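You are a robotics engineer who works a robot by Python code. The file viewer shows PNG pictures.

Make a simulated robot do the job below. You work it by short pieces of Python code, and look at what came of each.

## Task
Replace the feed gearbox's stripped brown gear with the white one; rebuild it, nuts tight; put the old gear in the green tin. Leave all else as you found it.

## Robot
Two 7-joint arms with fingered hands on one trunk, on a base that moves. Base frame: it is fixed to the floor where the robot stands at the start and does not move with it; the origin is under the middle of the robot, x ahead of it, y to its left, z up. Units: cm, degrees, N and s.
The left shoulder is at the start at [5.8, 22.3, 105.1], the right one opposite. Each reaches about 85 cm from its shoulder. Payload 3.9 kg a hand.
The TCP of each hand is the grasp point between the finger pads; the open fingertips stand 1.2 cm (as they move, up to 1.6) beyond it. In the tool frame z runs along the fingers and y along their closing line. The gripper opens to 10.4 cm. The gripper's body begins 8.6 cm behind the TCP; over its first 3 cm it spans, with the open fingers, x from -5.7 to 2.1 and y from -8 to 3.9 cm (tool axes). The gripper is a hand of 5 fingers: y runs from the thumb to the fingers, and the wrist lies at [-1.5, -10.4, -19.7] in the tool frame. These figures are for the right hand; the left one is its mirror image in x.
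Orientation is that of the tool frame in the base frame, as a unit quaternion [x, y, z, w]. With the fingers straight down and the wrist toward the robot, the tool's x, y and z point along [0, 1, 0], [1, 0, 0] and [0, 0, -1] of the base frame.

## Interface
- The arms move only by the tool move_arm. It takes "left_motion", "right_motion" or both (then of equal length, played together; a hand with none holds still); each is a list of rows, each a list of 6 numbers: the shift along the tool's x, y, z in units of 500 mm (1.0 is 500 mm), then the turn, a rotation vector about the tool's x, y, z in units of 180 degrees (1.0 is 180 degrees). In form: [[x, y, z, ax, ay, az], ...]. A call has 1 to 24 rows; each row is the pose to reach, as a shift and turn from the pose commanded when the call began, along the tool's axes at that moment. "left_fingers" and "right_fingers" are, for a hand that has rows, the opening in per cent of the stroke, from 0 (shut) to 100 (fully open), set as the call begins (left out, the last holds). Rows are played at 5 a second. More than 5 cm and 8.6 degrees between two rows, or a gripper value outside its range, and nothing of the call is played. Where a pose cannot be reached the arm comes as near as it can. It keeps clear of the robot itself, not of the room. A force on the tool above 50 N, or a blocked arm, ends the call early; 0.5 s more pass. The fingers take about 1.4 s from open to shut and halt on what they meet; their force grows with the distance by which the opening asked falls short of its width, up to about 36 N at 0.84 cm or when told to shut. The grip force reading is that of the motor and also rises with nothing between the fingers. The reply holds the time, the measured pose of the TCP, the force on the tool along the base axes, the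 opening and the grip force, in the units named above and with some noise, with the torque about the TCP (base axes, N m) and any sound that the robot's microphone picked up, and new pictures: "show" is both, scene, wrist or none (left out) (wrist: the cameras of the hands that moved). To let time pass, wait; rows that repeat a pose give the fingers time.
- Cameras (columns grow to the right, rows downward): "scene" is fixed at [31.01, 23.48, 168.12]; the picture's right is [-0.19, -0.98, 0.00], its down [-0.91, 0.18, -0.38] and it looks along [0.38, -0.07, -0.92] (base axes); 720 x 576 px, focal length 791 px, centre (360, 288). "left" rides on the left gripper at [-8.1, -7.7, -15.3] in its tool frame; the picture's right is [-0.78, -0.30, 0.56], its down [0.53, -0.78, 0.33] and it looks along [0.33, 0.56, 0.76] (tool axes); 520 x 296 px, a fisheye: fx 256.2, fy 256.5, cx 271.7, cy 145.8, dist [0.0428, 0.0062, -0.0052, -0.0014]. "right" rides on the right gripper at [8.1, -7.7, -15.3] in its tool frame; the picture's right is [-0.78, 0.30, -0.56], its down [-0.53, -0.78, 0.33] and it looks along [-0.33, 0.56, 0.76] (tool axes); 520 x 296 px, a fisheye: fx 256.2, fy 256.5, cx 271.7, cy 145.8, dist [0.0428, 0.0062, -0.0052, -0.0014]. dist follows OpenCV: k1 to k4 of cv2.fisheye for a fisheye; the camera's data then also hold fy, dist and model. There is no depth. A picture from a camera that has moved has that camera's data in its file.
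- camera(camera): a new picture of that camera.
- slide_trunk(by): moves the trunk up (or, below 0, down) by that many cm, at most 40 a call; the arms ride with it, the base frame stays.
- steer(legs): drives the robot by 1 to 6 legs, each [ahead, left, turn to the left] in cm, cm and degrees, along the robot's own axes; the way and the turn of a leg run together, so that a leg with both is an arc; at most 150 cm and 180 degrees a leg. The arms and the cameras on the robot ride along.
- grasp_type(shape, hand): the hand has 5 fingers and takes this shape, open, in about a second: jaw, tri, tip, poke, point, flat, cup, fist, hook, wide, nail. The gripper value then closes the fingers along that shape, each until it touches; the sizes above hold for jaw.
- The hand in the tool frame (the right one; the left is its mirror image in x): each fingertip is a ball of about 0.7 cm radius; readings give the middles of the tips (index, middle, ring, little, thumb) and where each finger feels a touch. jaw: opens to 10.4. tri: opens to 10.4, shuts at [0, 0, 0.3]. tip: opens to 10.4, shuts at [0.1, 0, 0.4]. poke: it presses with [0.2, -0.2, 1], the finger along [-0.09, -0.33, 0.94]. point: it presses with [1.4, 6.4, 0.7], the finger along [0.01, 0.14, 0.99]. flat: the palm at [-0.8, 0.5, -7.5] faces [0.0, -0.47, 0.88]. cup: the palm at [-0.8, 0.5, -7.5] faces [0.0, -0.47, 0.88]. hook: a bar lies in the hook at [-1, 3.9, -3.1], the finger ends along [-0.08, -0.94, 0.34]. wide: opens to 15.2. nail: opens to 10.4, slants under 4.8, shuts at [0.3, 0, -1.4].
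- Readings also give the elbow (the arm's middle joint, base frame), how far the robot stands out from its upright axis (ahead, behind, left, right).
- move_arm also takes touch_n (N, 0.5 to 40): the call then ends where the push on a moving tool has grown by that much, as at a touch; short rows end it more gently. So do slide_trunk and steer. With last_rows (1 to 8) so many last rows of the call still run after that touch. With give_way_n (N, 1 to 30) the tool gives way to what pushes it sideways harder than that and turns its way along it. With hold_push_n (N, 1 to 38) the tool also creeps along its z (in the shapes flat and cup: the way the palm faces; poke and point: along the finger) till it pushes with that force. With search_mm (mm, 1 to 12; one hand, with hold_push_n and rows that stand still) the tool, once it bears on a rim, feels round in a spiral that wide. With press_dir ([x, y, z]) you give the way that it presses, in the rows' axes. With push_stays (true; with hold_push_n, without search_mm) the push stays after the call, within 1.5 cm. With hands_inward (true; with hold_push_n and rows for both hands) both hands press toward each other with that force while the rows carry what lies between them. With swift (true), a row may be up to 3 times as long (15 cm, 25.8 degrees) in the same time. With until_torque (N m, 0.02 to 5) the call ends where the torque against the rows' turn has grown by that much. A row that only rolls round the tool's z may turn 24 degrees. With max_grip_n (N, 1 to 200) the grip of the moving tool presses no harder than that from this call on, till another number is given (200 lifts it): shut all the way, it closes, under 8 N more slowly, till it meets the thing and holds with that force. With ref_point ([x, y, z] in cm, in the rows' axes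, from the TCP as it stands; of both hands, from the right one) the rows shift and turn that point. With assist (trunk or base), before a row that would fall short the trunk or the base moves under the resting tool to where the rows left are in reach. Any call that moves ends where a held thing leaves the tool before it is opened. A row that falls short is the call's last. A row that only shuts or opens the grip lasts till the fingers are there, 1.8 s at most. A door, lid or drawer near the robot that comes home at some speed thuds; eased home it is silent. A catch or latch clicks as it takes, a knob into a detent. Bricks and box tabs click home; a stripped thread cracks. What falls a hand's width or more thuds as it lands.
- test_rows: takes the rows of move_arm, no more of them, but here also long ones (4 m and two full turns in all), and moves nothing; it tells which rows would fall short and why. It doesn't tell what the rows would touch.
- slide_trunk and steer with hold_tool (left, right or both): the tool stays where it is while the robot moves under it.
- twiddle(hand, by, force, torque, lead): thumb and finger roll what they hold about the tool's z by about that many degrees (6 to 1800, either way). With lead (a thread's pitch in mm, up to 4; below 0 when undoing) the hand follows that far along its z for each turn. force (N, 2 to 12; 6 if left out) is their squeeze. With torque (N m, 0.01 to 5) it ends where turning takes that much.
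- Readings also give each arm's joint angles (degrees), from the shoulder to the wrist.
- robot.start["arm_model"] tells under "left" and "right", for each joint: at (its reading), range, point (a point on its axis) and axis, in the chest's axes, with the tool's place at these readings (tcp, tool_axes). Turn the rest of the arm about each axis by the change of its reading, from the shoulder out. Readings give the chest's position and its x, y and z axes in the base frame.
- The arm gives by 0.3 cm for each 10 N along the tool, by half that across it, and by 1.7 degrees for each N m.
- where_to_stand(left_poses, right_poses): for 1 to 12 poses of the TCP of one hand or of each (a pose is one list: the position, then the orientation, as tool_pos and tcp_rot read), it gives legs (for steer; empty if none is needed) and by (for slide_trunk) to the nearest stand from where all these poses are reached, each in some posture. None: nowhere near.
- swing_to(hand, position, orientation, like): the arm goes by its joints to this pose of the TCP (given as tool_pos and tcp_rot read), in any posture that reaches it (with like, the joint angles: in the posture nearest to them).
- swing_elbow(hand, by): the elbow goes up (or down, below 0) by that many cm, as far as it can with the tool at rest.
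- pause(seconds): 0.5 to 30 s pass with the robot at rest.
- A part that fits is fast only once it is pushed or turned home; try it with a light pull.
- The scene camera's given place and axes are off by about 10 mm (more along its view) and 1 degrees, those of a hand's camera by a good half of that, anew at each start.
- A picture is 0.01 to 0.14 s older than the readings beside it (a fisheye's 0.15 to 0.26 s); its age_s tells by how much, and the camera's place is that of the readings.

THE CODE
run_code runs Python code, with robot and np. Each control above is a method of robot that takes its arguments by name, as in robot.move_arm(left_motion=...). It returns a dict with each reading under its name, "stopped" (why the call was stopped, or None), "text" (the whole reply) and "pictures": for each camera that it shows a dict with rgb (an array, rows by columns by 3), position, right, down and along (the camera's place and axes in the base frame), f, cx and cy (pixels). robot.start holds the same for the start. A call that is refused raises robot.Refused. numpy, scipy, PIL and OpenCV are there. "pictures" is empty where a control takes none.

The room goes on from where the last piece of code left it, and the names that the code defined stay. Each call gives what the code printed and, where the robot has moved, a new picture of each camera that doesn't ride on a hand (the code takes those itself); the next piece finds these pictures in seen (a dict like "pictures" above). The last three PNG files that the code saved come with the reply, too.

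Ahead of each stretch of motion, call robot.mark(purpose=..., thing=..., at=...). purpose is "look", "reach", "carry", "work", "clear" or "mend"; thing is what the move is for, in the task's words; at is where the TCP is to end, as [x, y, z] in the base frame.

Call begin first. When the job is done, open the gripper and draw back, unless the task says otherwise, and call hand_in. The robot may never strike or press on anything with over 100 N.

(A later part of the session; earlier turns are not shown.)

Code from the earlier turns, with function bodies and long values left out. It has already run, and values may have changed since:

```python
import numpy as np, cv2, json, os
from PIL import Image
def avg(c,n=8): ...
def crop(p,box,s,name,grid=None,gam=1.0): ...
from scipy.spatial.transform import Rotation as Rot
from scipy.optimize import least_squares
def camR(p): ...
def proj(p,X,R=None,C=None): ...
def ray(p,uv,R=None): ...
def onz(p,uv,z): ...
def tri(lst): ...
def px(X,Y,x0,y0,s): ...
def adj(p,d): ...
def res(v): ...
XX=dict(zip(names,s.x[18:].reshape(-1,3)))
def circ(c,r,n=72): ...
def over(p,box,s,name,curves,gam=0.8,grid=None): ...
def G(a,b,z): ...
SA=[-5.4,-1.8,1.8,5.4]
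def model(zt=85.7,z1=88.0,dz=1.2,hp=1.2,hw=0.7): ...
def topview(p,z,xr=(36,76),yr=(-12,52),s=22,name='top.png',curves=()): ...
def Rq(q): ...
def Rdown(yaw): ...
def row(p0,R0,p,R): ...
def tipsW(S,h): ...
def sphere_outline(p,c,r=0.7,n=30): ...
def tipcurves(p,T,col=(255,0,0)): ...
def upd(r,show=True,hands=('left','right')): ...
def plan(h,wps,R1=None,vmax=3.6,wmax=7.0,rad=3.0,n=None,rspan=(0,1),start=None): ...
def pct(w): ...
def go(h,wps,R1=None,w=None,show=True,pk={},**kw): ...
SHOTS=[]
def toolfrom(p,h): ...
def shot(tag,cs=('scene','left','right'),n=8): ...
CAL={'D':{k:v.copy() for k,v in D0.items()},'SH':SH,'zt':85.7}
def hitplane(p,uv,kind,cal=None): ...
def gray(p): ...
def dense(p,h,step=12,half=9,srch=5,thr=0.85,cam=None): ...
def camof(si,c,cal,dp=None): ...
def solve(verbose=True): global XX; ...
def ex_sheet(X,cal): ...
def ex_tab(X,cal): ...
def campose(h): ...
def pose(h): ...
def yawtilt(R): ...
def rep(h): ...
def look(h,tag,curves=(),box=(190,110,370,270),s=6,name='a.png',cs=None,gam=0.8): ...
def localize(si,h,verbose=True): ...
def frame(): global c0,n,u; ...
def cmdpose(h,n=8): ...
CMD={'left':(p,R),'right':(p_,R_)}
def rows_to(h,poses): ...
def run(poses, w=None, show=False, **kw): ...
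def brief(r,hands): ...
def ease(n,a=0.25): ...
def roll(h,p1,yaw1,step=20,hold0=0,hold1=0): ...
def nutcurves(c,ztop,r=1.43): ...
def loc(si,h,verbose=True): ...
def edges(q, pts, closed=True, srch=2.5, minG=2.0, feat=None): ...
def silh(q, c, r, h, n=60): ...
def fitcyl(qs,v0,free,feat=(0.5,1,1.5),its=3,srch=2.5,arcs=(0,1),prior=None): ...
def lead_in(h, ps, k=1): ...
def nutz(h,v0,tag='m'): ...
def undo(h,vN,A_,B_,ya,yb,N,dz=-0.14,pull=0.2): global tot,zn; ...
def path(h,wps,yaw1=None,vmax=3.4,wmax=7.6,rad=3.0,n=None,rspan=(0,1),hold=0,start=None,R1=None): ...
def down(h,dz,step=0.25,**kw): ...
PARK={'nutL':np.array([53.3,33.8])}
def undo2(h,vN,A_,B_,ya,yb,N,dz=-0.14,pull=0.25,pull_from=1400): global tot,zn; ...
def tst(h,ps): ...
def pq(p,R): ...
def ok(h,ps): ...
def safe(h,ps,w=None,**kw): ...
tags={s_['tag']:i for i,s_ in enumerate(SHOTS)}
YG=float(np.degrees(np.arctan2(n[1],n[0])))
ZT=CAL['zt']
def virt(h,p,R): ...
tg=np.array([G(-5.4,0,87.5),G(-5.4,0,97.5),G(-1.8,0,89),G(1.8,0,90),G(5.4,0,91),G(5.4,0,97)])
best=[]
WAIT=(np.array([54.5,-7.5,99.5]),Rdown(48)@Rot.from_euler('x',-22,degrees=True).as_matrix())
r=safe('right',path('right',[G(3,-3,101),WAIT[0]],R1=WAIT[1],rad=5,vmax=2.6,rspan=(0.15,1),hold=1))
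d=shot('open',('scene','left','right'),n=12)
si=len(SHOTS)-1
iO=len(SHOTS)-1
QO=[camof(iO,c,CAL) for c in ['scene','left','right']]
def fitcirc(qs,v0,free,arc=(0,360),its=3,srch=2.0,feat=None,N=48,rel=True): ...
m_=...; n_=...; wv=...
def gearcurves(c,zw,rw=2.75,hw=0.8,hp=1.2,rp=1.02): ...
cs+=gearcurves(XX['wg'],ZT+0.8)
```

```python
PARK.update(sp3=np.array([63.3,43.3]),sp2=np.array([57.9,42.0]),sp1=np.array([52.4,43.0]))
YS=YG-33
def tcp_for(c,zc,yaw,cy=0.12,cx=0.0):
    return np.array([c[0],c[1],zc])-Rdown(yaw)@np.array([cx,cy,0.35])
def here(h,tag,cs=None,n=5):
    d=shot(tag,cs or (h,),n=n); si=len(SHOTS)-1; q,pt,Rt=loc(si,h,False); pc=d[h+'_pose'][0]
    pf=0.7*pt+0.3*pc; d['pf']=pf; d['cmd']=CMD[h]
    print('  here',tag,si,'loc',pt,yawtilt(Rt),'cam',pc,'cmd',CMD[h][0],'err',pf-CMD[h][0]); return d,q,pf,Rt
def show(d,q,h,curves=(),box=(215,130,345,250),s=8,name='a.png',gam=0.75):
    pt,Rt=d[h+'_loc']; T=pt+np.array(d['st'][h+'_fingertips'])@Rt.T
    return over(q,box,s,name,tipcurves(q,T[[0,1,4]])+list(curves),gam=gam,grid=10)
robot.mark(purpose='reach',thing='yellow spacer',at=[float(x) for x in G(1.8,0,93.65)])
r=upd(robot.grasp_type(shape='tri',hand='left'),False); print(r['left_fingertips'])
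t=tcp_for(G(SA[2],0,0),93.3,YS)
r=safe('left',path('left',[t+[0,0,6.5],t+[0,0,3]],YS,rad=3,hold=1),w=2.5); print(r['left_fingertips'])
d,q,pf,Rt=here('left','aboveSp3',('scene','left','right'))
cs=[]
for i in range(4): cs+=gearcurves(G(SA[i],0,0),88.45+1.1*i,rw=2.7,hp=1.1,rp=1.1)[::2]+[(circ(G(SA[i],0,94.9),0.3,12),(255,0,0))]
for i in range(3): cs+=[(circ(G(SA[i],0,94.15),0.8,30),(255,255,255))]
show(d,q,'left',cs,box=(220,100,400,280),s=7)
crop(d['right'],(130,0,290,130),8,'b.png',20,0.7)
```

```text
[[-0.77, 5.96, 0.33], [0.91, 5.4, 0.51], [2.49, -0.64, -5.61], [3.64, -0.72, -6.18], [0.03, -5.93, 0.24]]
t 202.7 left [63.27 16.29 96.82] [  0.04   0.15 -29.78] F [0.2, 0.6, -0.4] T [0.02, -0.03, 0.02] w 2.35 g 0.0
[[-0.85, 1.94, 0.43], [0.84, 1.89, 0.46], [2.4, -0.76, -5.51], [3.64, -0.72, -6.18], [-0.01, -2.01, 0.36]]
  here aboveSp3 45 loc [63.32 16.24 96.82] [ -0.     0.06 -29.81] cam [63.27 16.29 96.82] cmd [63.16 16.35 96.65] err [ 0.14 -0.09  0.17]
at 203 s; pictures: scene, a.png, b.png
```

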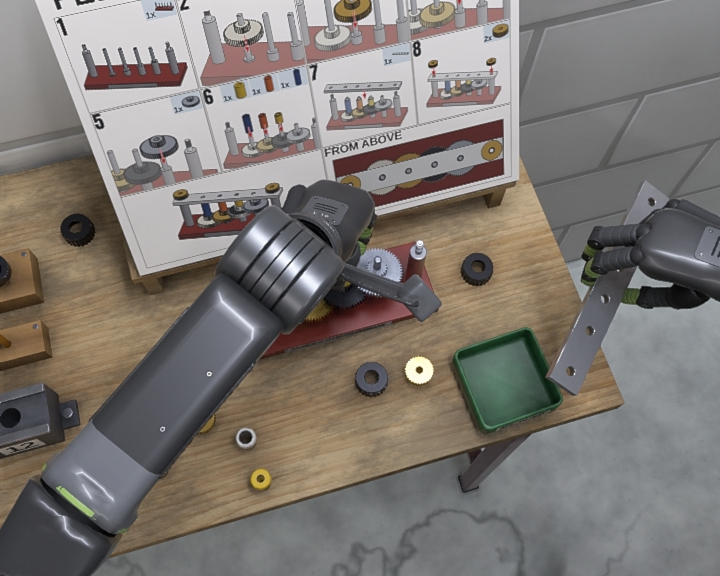

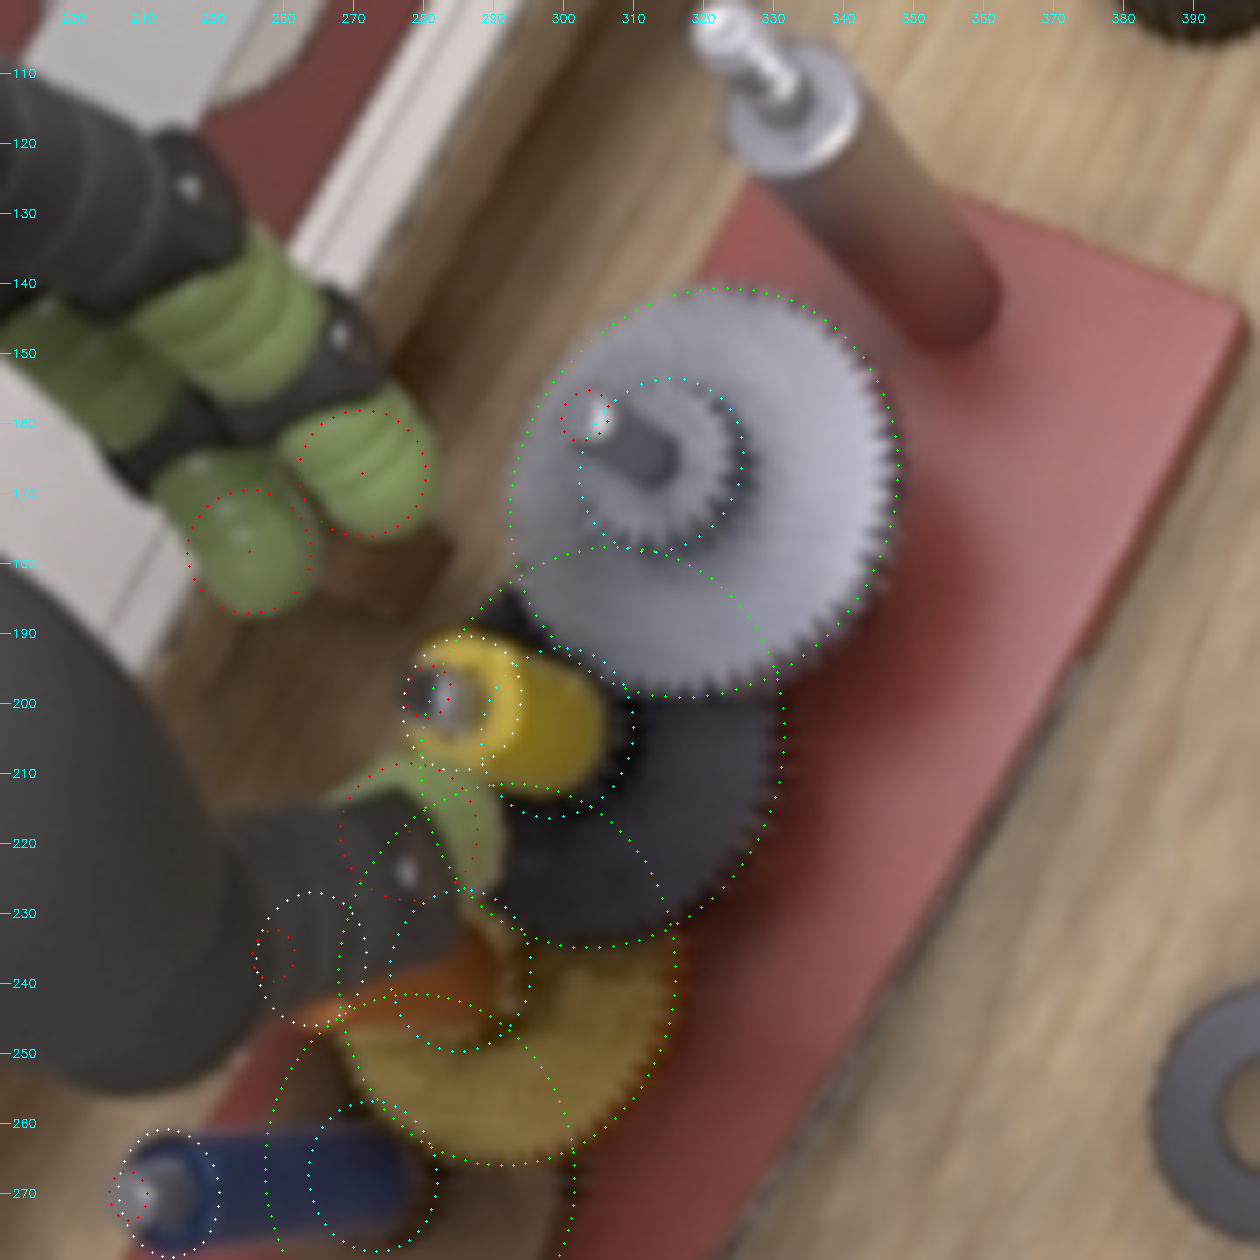

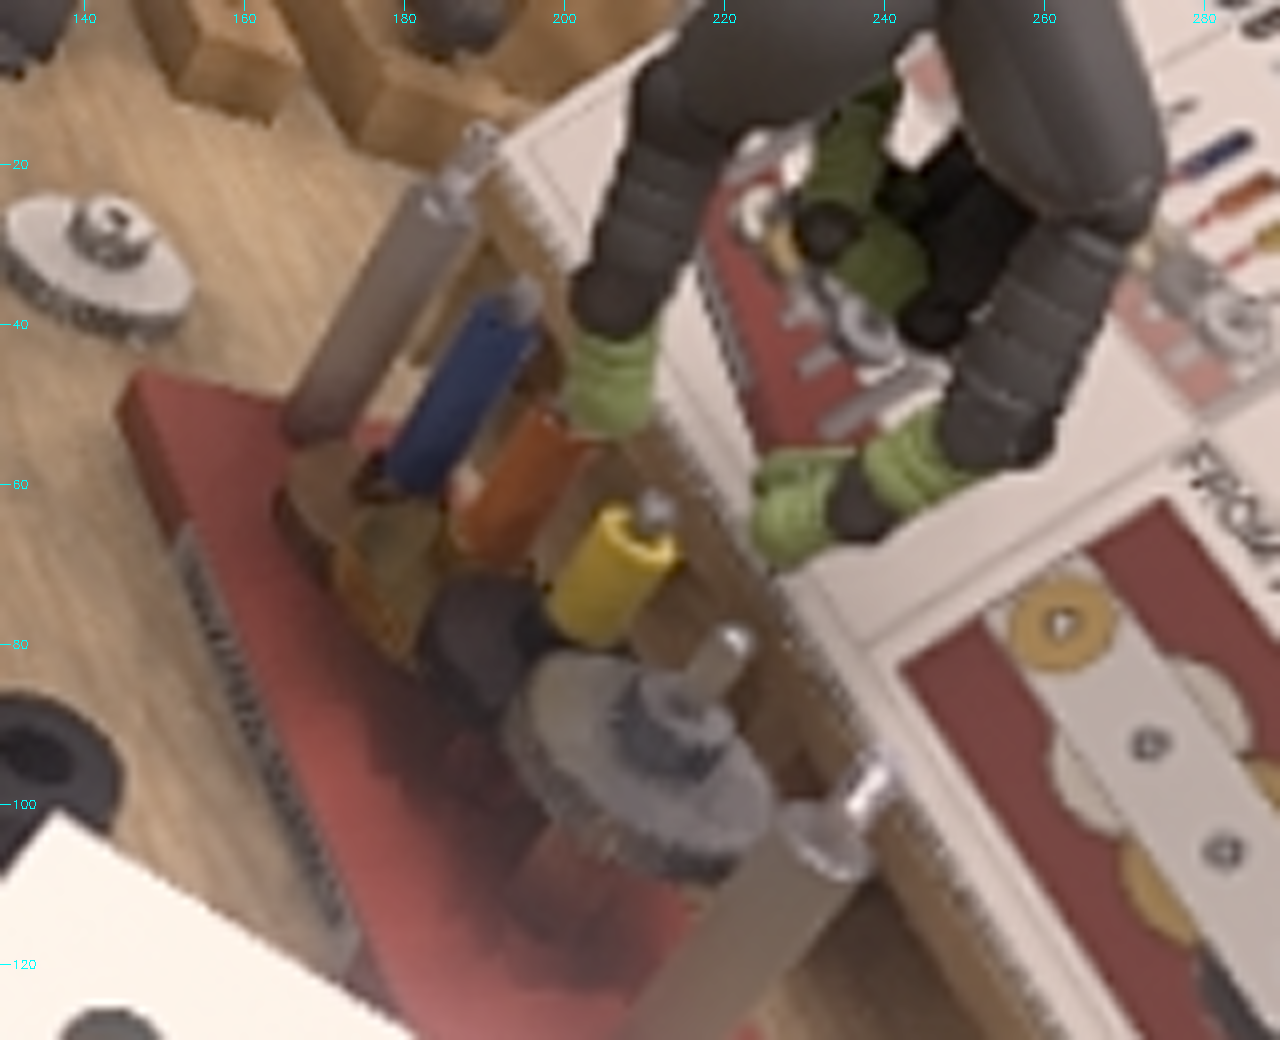

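```python
def hold(h,k): 
    p,R=CMD[h]; return [(p+[0,0,0.0005*(i+1)],R) for i in range(k)]
def grip(h,F,k=3):
    r=run({h:hold(h,k)},{h:0},max_grip_n=F); print('  tips',[r[h+'_fingertips'][i] for i in (0,1,4)]); return r
def center3(r,h='left'):
    T=np.array(r[h+'_fingertips'])[[0,1,4],:2]
    A=2*(T[1:]-T[0]); b=(T[1:]**2).sum(1)-(T[0]**2).sum(); c=np.linalg.solve(A,b); return c,np.linalg.norm(T[0]-c)
err=pf-CMD['left'][0]
r=safe('left',path('left',[t-0.8*err],vmax=1.2))
r=grip('left',7); print(center3(r))
d,q,pf,Rt=here('left','sp3grip',('left','right'))
print('axis in tool',Rt.T@(G(SA[2],0,94.15)-pf))
show(d,q,'left',[(circ(G(SA[2],0,z),0.8,40),(255,255,255)) for z in (94.15,91.75)],box=(235,150,315,235),s=11)
crop(d['right'],(130,0,290,130),8,'b.png',20,0.7)
```

```text
t 203.8 left [63.28 16.6  93.63] [  0.03   0.26 -29.68] F [0.2, 0.4, -0.3] T [0.03, 0.02, 0.02] w 2.35 g 0.0
t 205.3 left [63.27 16.57 93.67] [  0.05   0.22 -29.7 ] F [-0.5, -0.3, 0.0] T [-0.02, 0.0, -0.02] w 0.79 g 7.3 left_mean force=[0.17, 0.03, 0.23] left_touch=[[-0.67, 0.56, 0.45], [0.45, 0.58, 0.35], None, None, [0.08, -0.59, 0.33]]
  tips [[-0.84, 0.95, 0.4], [0.98, 0.89, 0.43], [-0.01, -1.22, 0.18]]
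(array([0.04, 0.04]), np.float64(1.264309710819313))
  here sp3grip 46 loc [63.23 16.41 93.63] [  0.     0.06 -29.81] cam [63.27 16.57 93.67] cmd [63.04 16.42 93.51] err [0.2  0.04 0.13]
axis in tool [-0.14  0.1  -0.51]
at 205 s; pictures: scene, a.png, b.png
```

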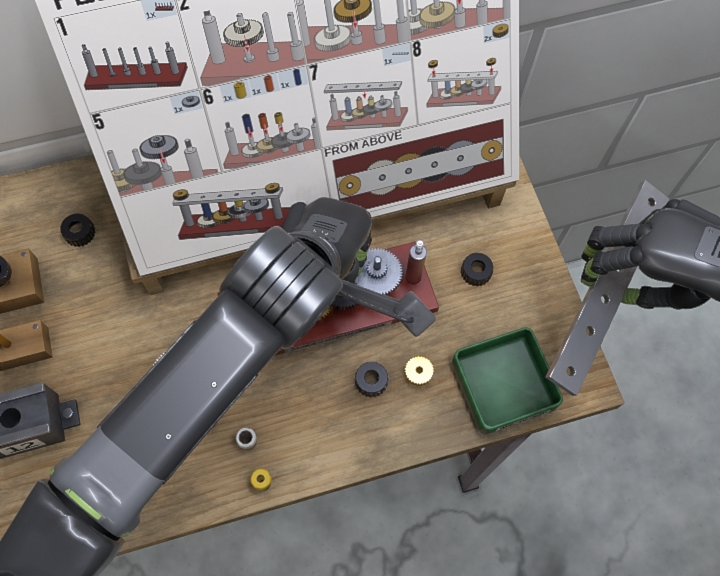

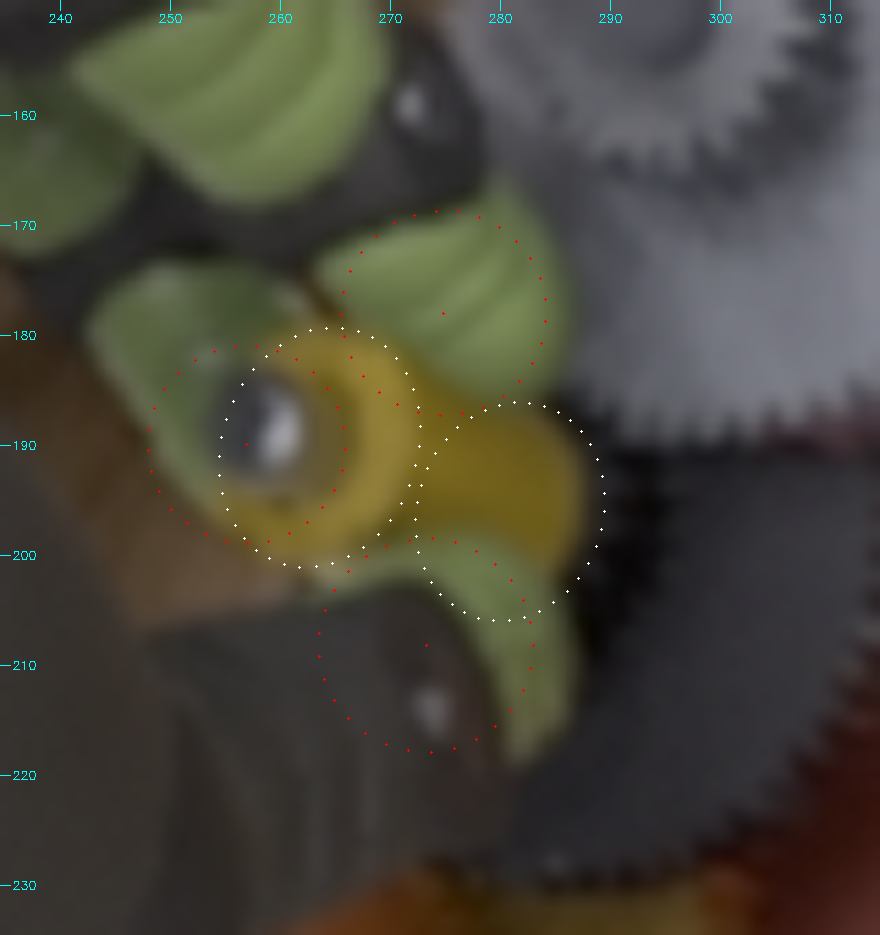

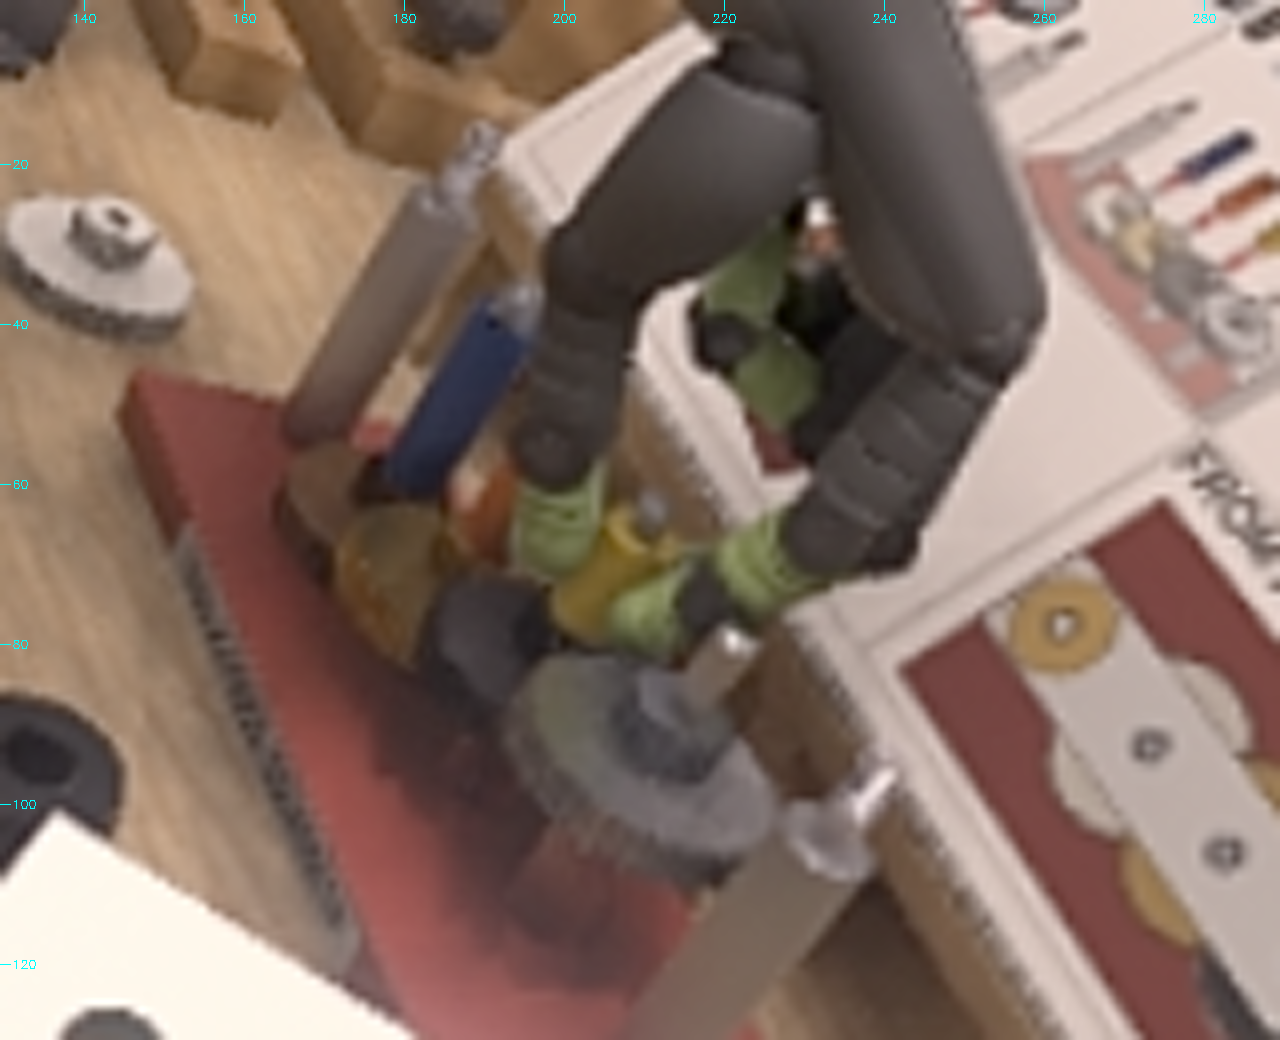

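```python
REC={}
def carry_off(key,name,zbot,yaw,lift,via=None,clear=0.7,cy=0.08,zc=None):
    # lift straight till the part is off its shaft, carry, lower to the table
    h='left'; p,R=CMD[h]; drop=zbot-ZT; REC[key]=dict(cmd=CMD[h],pf=pf.copy())
    tgt=np.array([*PARK[key],p[2]-drop])-Rdown(yaw)@[0,cy,0]
    robot.mark(purpose='carry',thing=name,at=[float(x) for x in tgt])
    nl=int(np.ceil(lift/0.9)); ps=[(p+[0,0,lift*f],R) for f in np.linspace(0,1,nl+1)[1:]**1.25]
    top=ps[-1][0]
    wps=[top+[0,0,2.6]]+([np.array(via,float)] if via is not None else [])+[np.array([tgt[0],tgt[1],top[2]+1.5]),tgt+[0,0,clear]]
    rest=path(h,wps,yaw,start=ps[-1],rad=3.5,vmax=3.6,rspan=(0.1,0.7))
    if len(ps)+len(rest)>24: rest=path(h,wps,yaw,start=ps[-1],rad=3.5,n=24-len(ps),rspan=(0.1,0.7))
    return safe(h,ps+rest)
r=carry_off('sp3','yellow spacer',91.85,-20,3.8)
d,q,pf2,Rt=here('left','sp3over',('scene','left','right'))
c=pf2+Rt@[0.0,0.05,-0.51]
show(d,q,'left',[(circ(c-[0,0,z],0.8,40),(255,255,255)) for z in (0,2.3)],box=(215,130,345,250),s=8)
```

```text
t 210.4 left [63.21 43.39 88.27] [ -0.06   0.12 -20.07] F [0.7, 0.4, -0.5] T [0.01, 0.04, 0.0] w 0.63 g 7.0 left_touch=[[-0.55, 0.44, 0.41], [0.51, 0.58, 0.42], None, None, [-0.01, -0.58, 0.32]]
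  here sp3over 47 loc [63.36 43.44 88.32] [ -0.12   0.14 -20.13] cam [63.21 43.39 88.27] cmd [63.22 43.33 88.29] err [0.09 0.1  0.01]
at 210 s; pictures: scene, a.png
```

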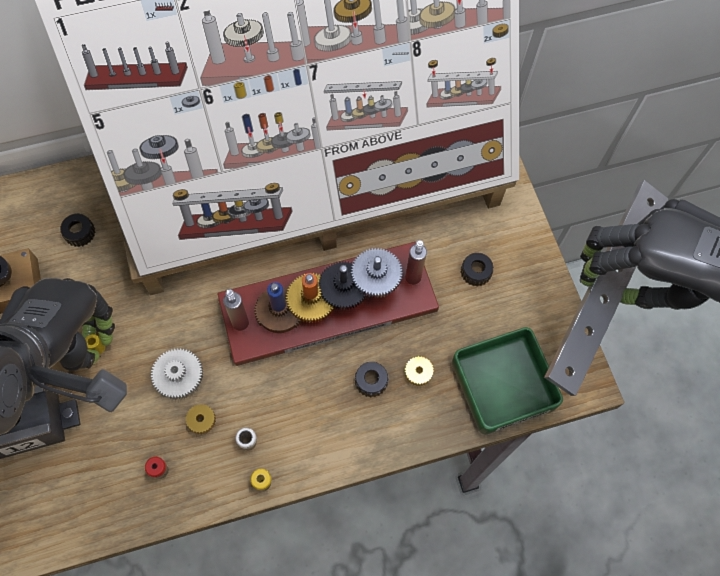

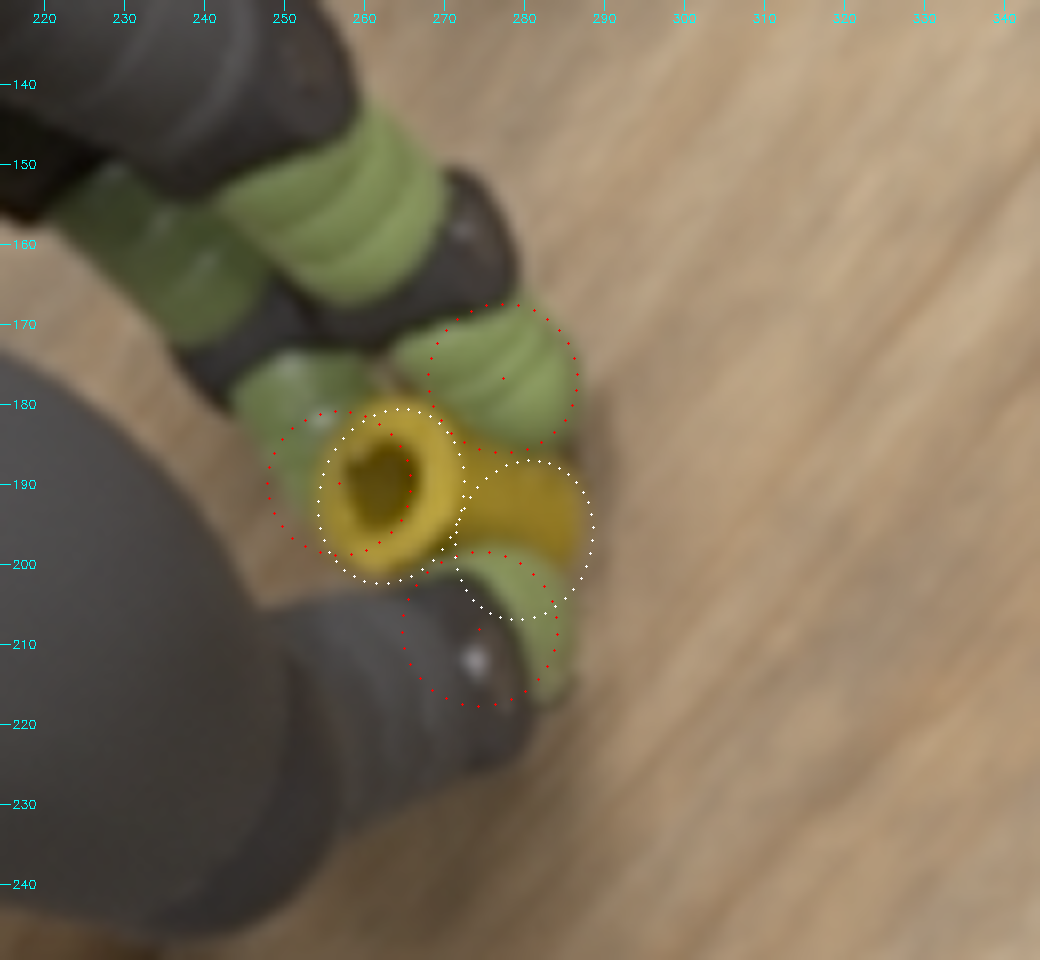

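```python
def setdown(key,dz=1.3,tn=1.8):
    r=down('left',dz,0.16,touch_n=tn); REC[key]['park_cmd']=CMD['left']
    d,q,pf_,Rt=here('left',key+'_set'); REC[key]['park_pf']=pf_; REC[key]['park_si']=len(SHOTS)-1
    return r
def leave_to(t,yaw,w,up=11.5,name='',at=None,last=3.0,via=None):
    # open, rise straight, travel, and come down to 'last' above t
    h='left'; p,R=CMD[h]
    robot.mark(purpose='reach',thing=name,at=[float(x) for x in t])
    ps=[(p+[0,0,0.03],R),(p+[0,0,0.15],R),(p+[0,0,1.0],R)]
    zt=max(p[2]+up,t[2]+last+1.5)
    wps=[np.array([p[0],p[1],zt])]+([np.array(via,float)] if via is not None else [])+[np.array([t[0],t[1],zt]),t+[0,0,last]]
    rest=path(h,wps,yaw,start=ps[-1],rad=3.0,vmax=3.9,rspan=(0.2,0.9))
    if len(rest)>20: rest=path(h,wps,yaw,start=ps[-1],rad=3.0,n=20,rspan=(0.2,0.9))
    return safe(h,ps+rest+[rest[-1]],w=w)
r=setdown('sp3')
assert r['stopped']
t=tcp_for(G(SA[1],0,0),93.25,YS,cy=0.08)
r=leave_to(t,YS,2.6,up=12.5,name='orange spacer')
d,q,pf,Rt=here('left','aboveSp2',('scene','left'))
show(d,q,'left',[(circ(G(SA[1],0,z),0.8,40),(255,255,255)) for z in (94.15,90.75)]+gearcurves(G(SA[2],0,0),90.75,rw=2.7,hp=1.15,rp=1.1)[::2])
crop(d['scene'],(40,290,180,400),7,'b.png',20,0.8)
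```

```text
t 212.7 left [63.38 43.36 87.49] [  0.     0.18 -20.12] F [0.2, 0.4, 0.5] T [0.0, -0.02, 0.03] w 0.6 g 6.6 left_touch=[[-0.53, 0.47, 0.42], [0.54, 0.59, 0.4], None, None, [-0.02, -0.64, 0.36]]
    ["stopped in row 9 (left hand): the force on the tool changed by as much as was asked; the commanded pose now lies on the row's line, as far along as the tool got"]
  here sp3_set 48 loc [63.42 43.34 87.48] [ -0.13   0.13 -20.13] cam [63.38 43.36 87.49] cmd [63.24 43.32 87.41] err [0.17 0.03 0.07]
t 218.0 left [63.26 19.92 96.76] [ -0.11   0.16 -29.86] F [-0.1, 0.4, 0.4] T [-0.02, -0.01, 0.01] w 2.5 g 0.0
  here aboveSp2 49 loc [63.22 19.88 96.75] [ -0.14   0.1  -29.9 ] cam [63.26 19.92 96.76] cmd [62.98 19.92 96.6 ] err [ 0.25 -0.03  0.15]
at 218 s; pictures: scene, a.png, b.png
```

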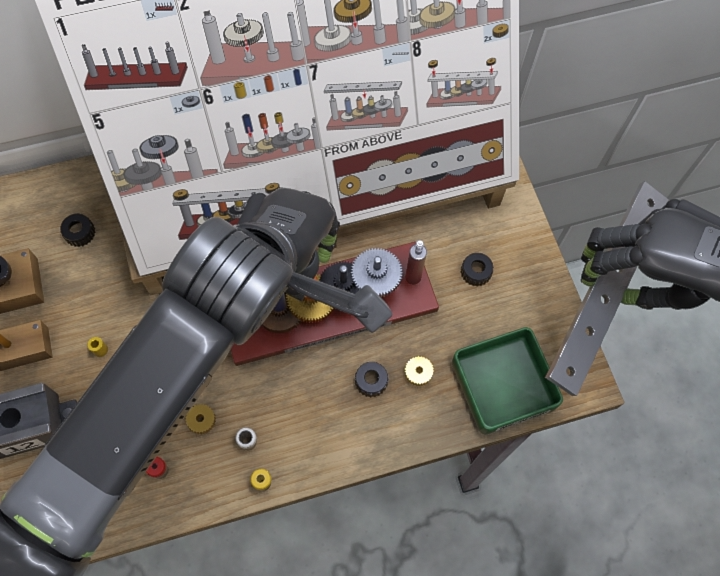

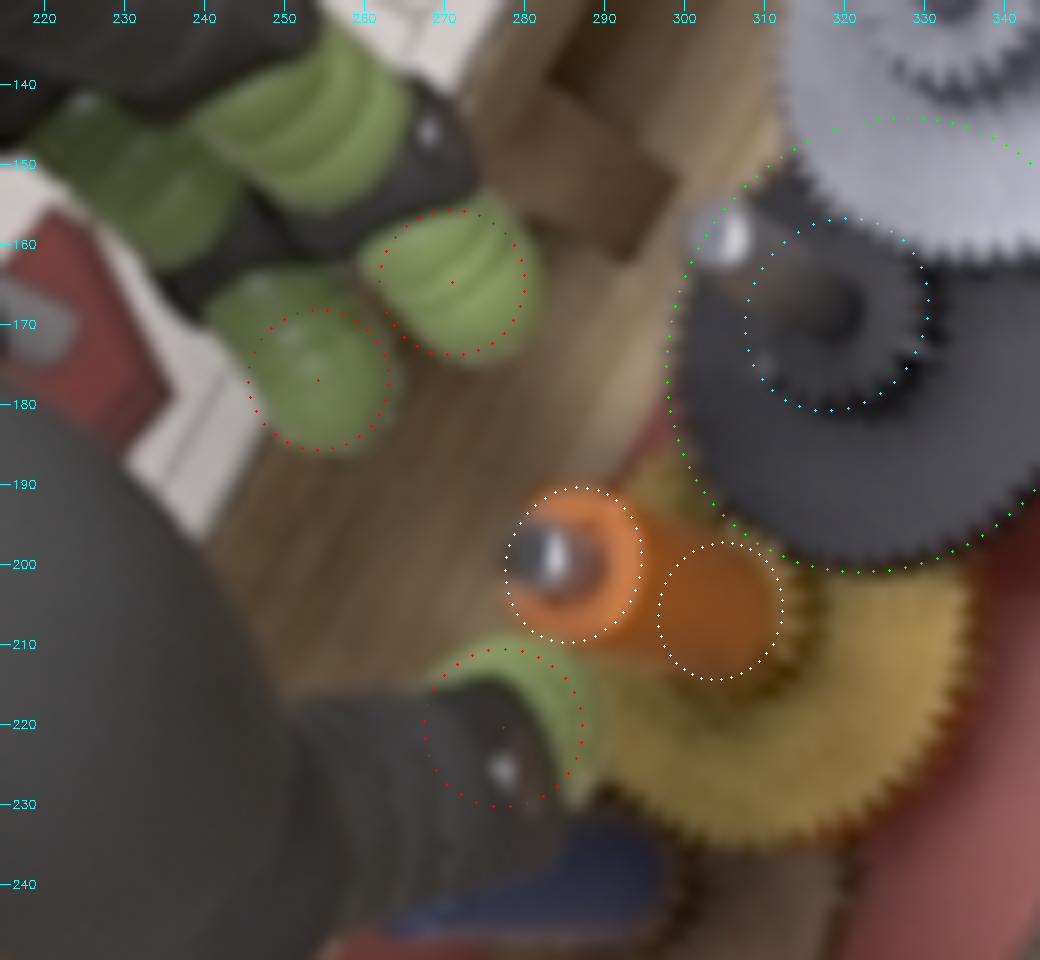

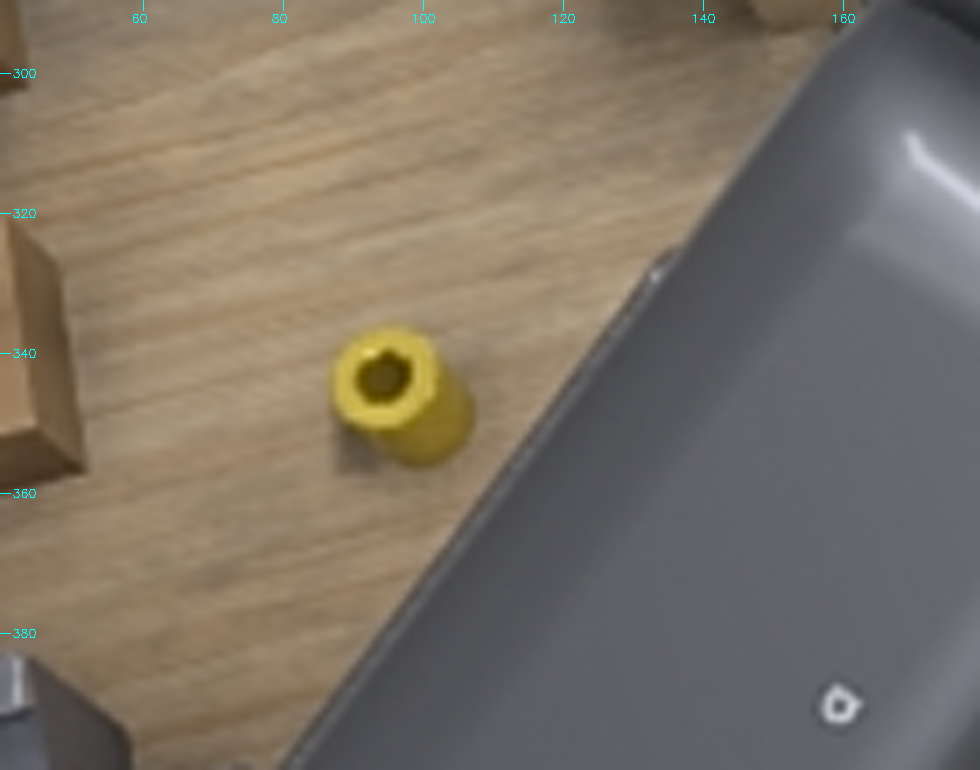

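```python
err=pf-CMD['left'][0]
r=safe('left',path('left',[t-0.9*err],vmax=1.2))
r=grip('left',7); print(center3(r))
d,q,pf,Rt=here('left','sp2grip'); print('axis in tool',Rt.T@(G(SA[1],0,94.15)-pf))
assert 0.45<r['left_gripper_width']<1.1
a=show(d,q,'left',[(circ(G(SA[1],0,z),0.8,40),(255,255,255)) for z in (94.15,90.9)],box=(235,150,315,235),s=9,name=None)
r=carry_off('sp2','orange spacer',90.95,-25,4.6)
d,q,pf2,Rt=here('left','sp2over',('scene','left'))
c=pf2+Rt@[0.0,0.08,pf[2]-94.15]
b=show(d,q,'left',[(circ(c-[0,0,z],0.8,40),(255,255,255)) for z in (0,3.25)],box=(235,150,315,235),s=9,name=None)
Image.fromarray(np.hstack([a,b])).save('a.png')
```

```text
t 219.2 left [62.79 20.03 93.5 ] [ -0.14   0.23 -29.93] F [0.0, -0.3, -0.3] T [0.01, -0.03, 0.0] w 2.5 g 0.0
t 221.1 left [62.82 19.97 93.51] [ -0.17   0.23 -29.95] F [1.4, -1.2, 0.4] T [0.0, 0.04, -0.01] w 0.84 g 4.7 left_mean force=[0.86, -0.51, 0.25] left_touch=[[-0.49, 0.65, 0.39], [0.49, 0.92, 0.44], None, None, [0.01, -0.5, 0.25]]
  tips [[-0.91, 0.98, 0.4], [0.86, 1.18, 0.38], [0.08, -1.07, 0.36]]
(array([0.08, 0.19]), np.float64(1.261816839322063))
  here sp2grip 50 loc [62.87 20.   93.62] [ -0.18   0.07 -29.89] cam [62.82 19.97 93.51] cmd [62.76 19.95 93.47] err [0.1  0.05 0.12]
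axis in tool [-0.    0.22 -0.56]
t 226.2 left [57.82 42.07 89.21] [ -0.13   0.26 -25.17] F [0.4, -0.4, -0.2] T [0.01, -0.02, 0.0] w 0.78 g 4.7 left_touch=[[-0.61, 0.55, 0.42], [0.53, 0.75, 0.46], None, None, [0.03, -0.56, 0.39]]
  here sp2over 51 loc [57.92 42.03 89.21] [ -0.24   0.18 -25.22] cam [57.82 42.07 89.21] cmd [57.83 42.03 89.15] err [0.06 0.01 0.06]
at 226 s; pictures: scene, a.png
```

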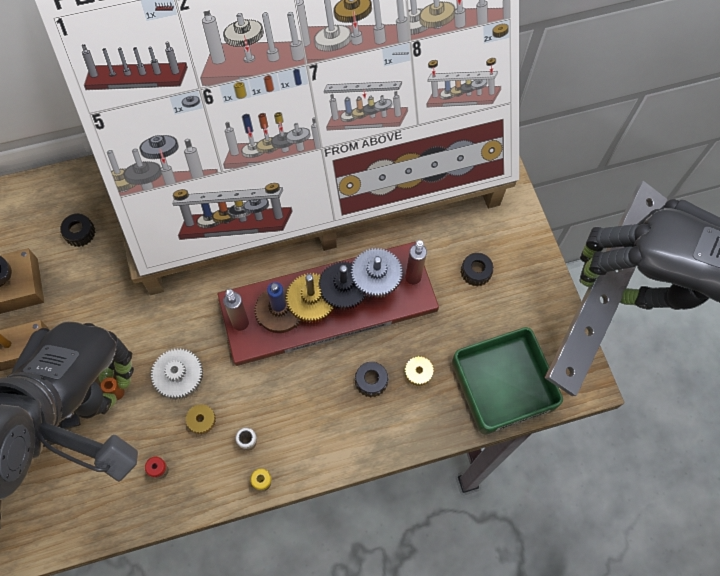

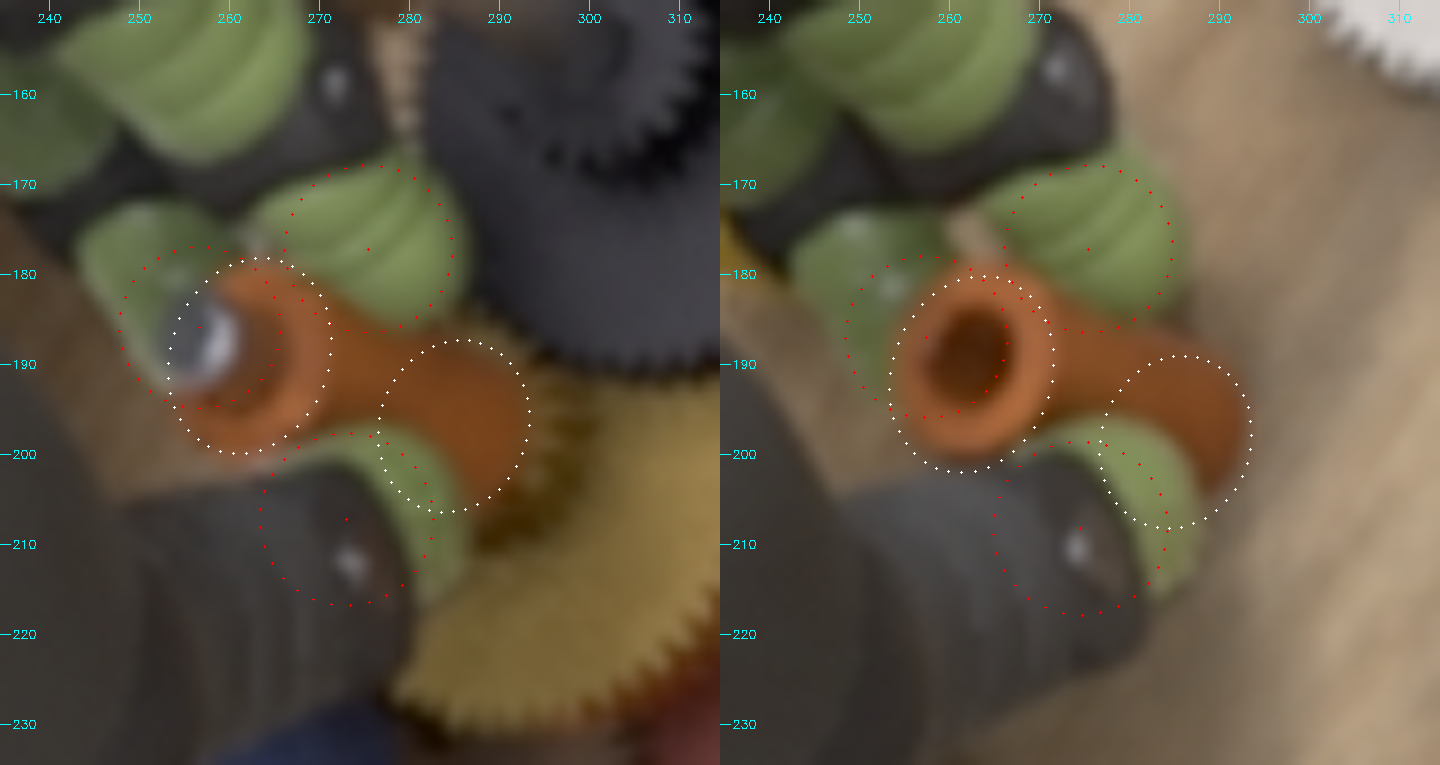

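```python
r=setdown('sp2'); assert r['stopped']
ERR=np.array([0.17,0.0,0.13])
t=tcp_for(G(SA[0],0,0),93.15,YS,cy=0.12)
r=leave_to(t-ERR,YS,2.6,up=11.5,name='blue spacer')
d,q,pf,Rt=here('left','aboveSp1',('scene','left'))
show(d,q,'left',[(circ(G(SA[0],0,z),0.8,40),(255,255,255)) for z in (94.15,89.7)]+gearcurves(G(SA[1],0,0),89.65,rw=2.7,hp=1.15,rp=1.1)[::2])
crop(d['scene'],(40,310,180,420),7,'b.png',20,0.8)
```

```text
t 228.1 left [57.9  42.08 88.6 ] [ -0.23   0.3  -25.21] F [0.2, -0.1, -1.0] T [0.02, 0.01, 0.0] w 0.8 g 6.3 left_touch=[[-0.59, 0.55, 0.37], [0.6, 0.72, 0.35], None, None, [0.01, -0.47, 0.24]]
    ["stopped in row 7 (left hand): the force on the tool changed by as much as was asked; the commanded pose now lies on the row's line, as far along as the tool got"]
  here sp2_set 52 loc [57.93 42.04 88.57] [ -0.27   0.24 -25.2 ] cam [57.9  42.08 88.6 ] cmd [57.82 42.05 88.48] err [0.1 0.  0.1]
t 232.6 left [62.66 23.61 96.54] [  0.23   0.19 -29.4 ] F [-1.0, -0.1, -0.6] T [-0.01, -0.03, 0.01] w 2.65 g 0.0
  here aboveSp1 53 loc [62.58 23.49 96.54] [  0.23   0.05 -29.45] cam [62.66 23.61 96.54] cmd [62.57 23.53 96.37] err [ 0.03 -0.01  0.17]
at 233 s; pictures: scene, a.png, b.png
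```

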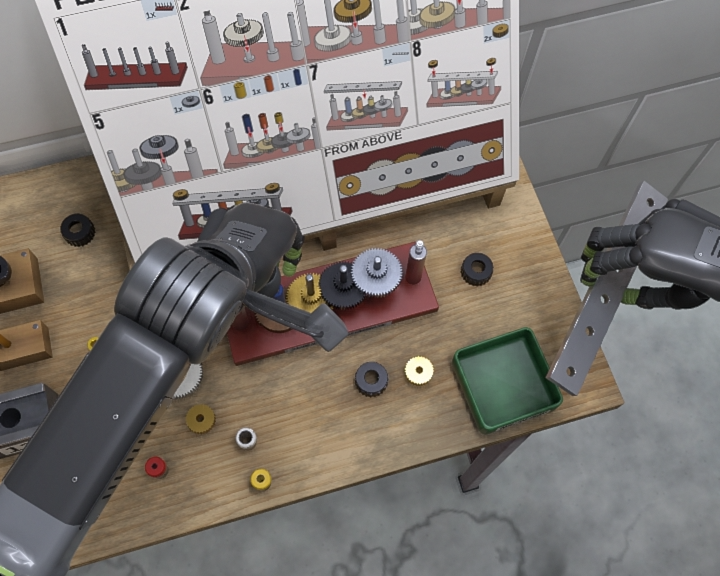

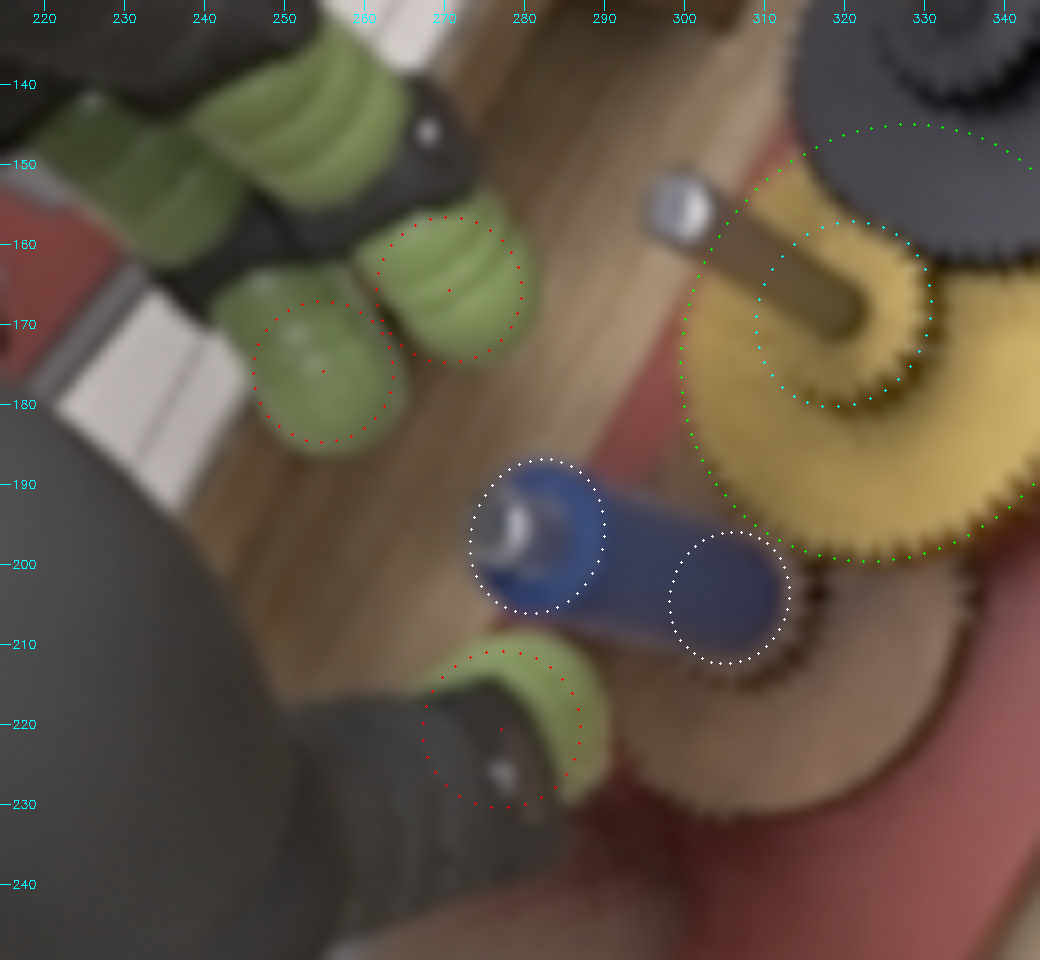

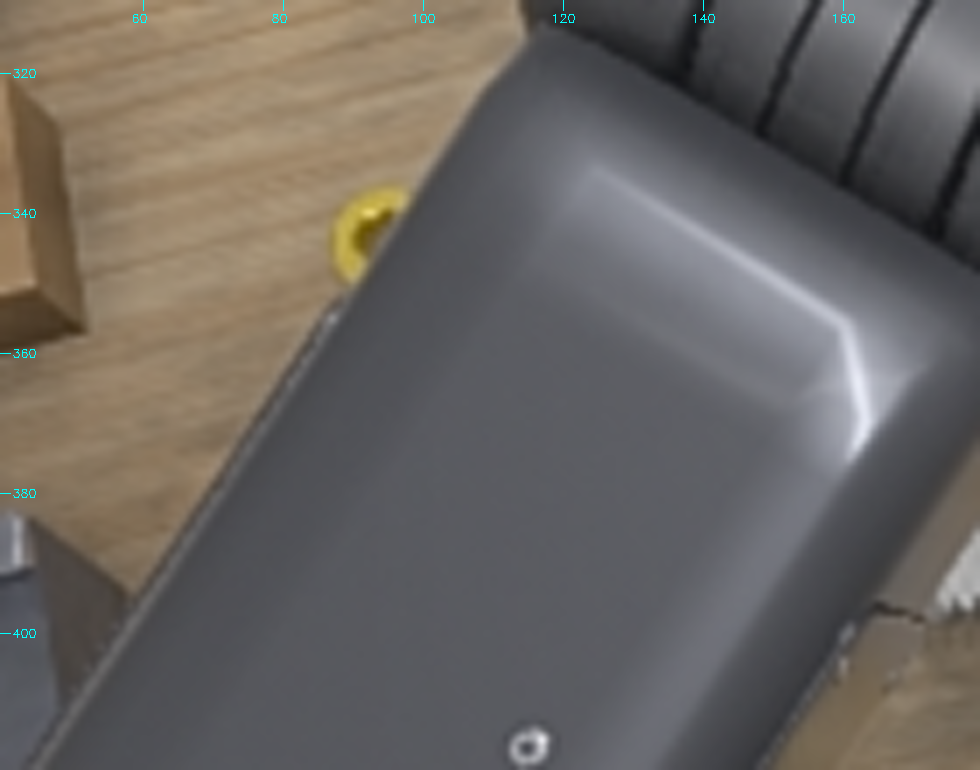

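```python
err=0.6*(pf-CMD['left'][0])+0.4*ERR*[0.7,1,1]
r=safe('left',path('left',[t-err],vmax=1.2))
r=grip('left',8); print(center3(r))
d,q,pf,Rt=here('left','sp1grip'); print('axis in tool',Rt.T@(G(SA[0],0,94.15)-pf))
assert 0.45<r['left_gripper_width']<1.1
a=show(d,q,'left',[(circ(G(SA[0],0,z),0.8,40),(255,255,255)) for z in (94.15,89.75)],box=(235,150,315,235),s=9,name=None)
r=carry_off('sp1','blue spacer',89.8,-25,5.8)
d,q,pf2,Rt=here('left','sp1over',('scene','left'))
c=pf2+Rt@[0.0,0.12,pf[2]-94.15]
b=show(d,q,'left',[(circ(c-[0,0,z],0.8,40),(255,255,255)) for z in (0,4.4)],box=(235,150,315,235),s=9,name=None)
Image.fromarray(np.hstack([a,b])).save('a.png'); crop(d['left'],(0,0,520,296),3,'b.png')
```

```text
t 234.1 left [62.75 23.49 93.41] [  0.2    0.16 -29.8 ] F [-0.8, -0.3, 0.1] T [0.03, 0.02, -0.01] w 2.65 g 0.0
t 236.2 left [62.77 23.43 93.44] [  0.16   0.14 -29.8 ] F [0.9, -1.1, 0.2] T [-0.03, 0.01, 0.0] w 0.6 g 8.2 left_mean force=[0.6, -0.74, 0.14] left_touch=[[-0.54, 0.42, 0.42], [0.55, 0.61, 0.36], None, None, [0.12, -0.71, 0.26]]
  tips [[-0.93, 0.78, 0.48], [0.86, 1.06, 0.35], [0.01, -1.22, 0.29]]
(array([0.1 , 0.04]), np.float64(1.2674863519389685))
  here sp1grip 54 loc [62.82 23.54 93.51] [  0.19   0.08 -29.88] cam [62.77 23.43 93.44] cmd [62.67 23.54 93.35] err [ 0.13 -0.03  0.14]
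axis in tool [-0.    0.05 -0.66]
t 241.2 left [52.36 43.03 90.23] [ -0.08   0.02 -25.22] F [-0.2, -0.1, 0.7] T [0.02, -0.01, 0.02] w 0.68 g 7.7 left_touch=[[-0.47, 0.37, 0.44], [0.49, 0.61, 0.35], None, None, [0.05, -0.65, 0.37]]
  here sp1over 55 loc [52.3  43.11 90.26] [ -0.1    0.12 -25.18] cam [52.36 43.03 90.23] cmd [52.33 43.03 90.18] err [-0.01  0.05  0.08]
at 241 s; pictures: scene, a.png, b.png
```

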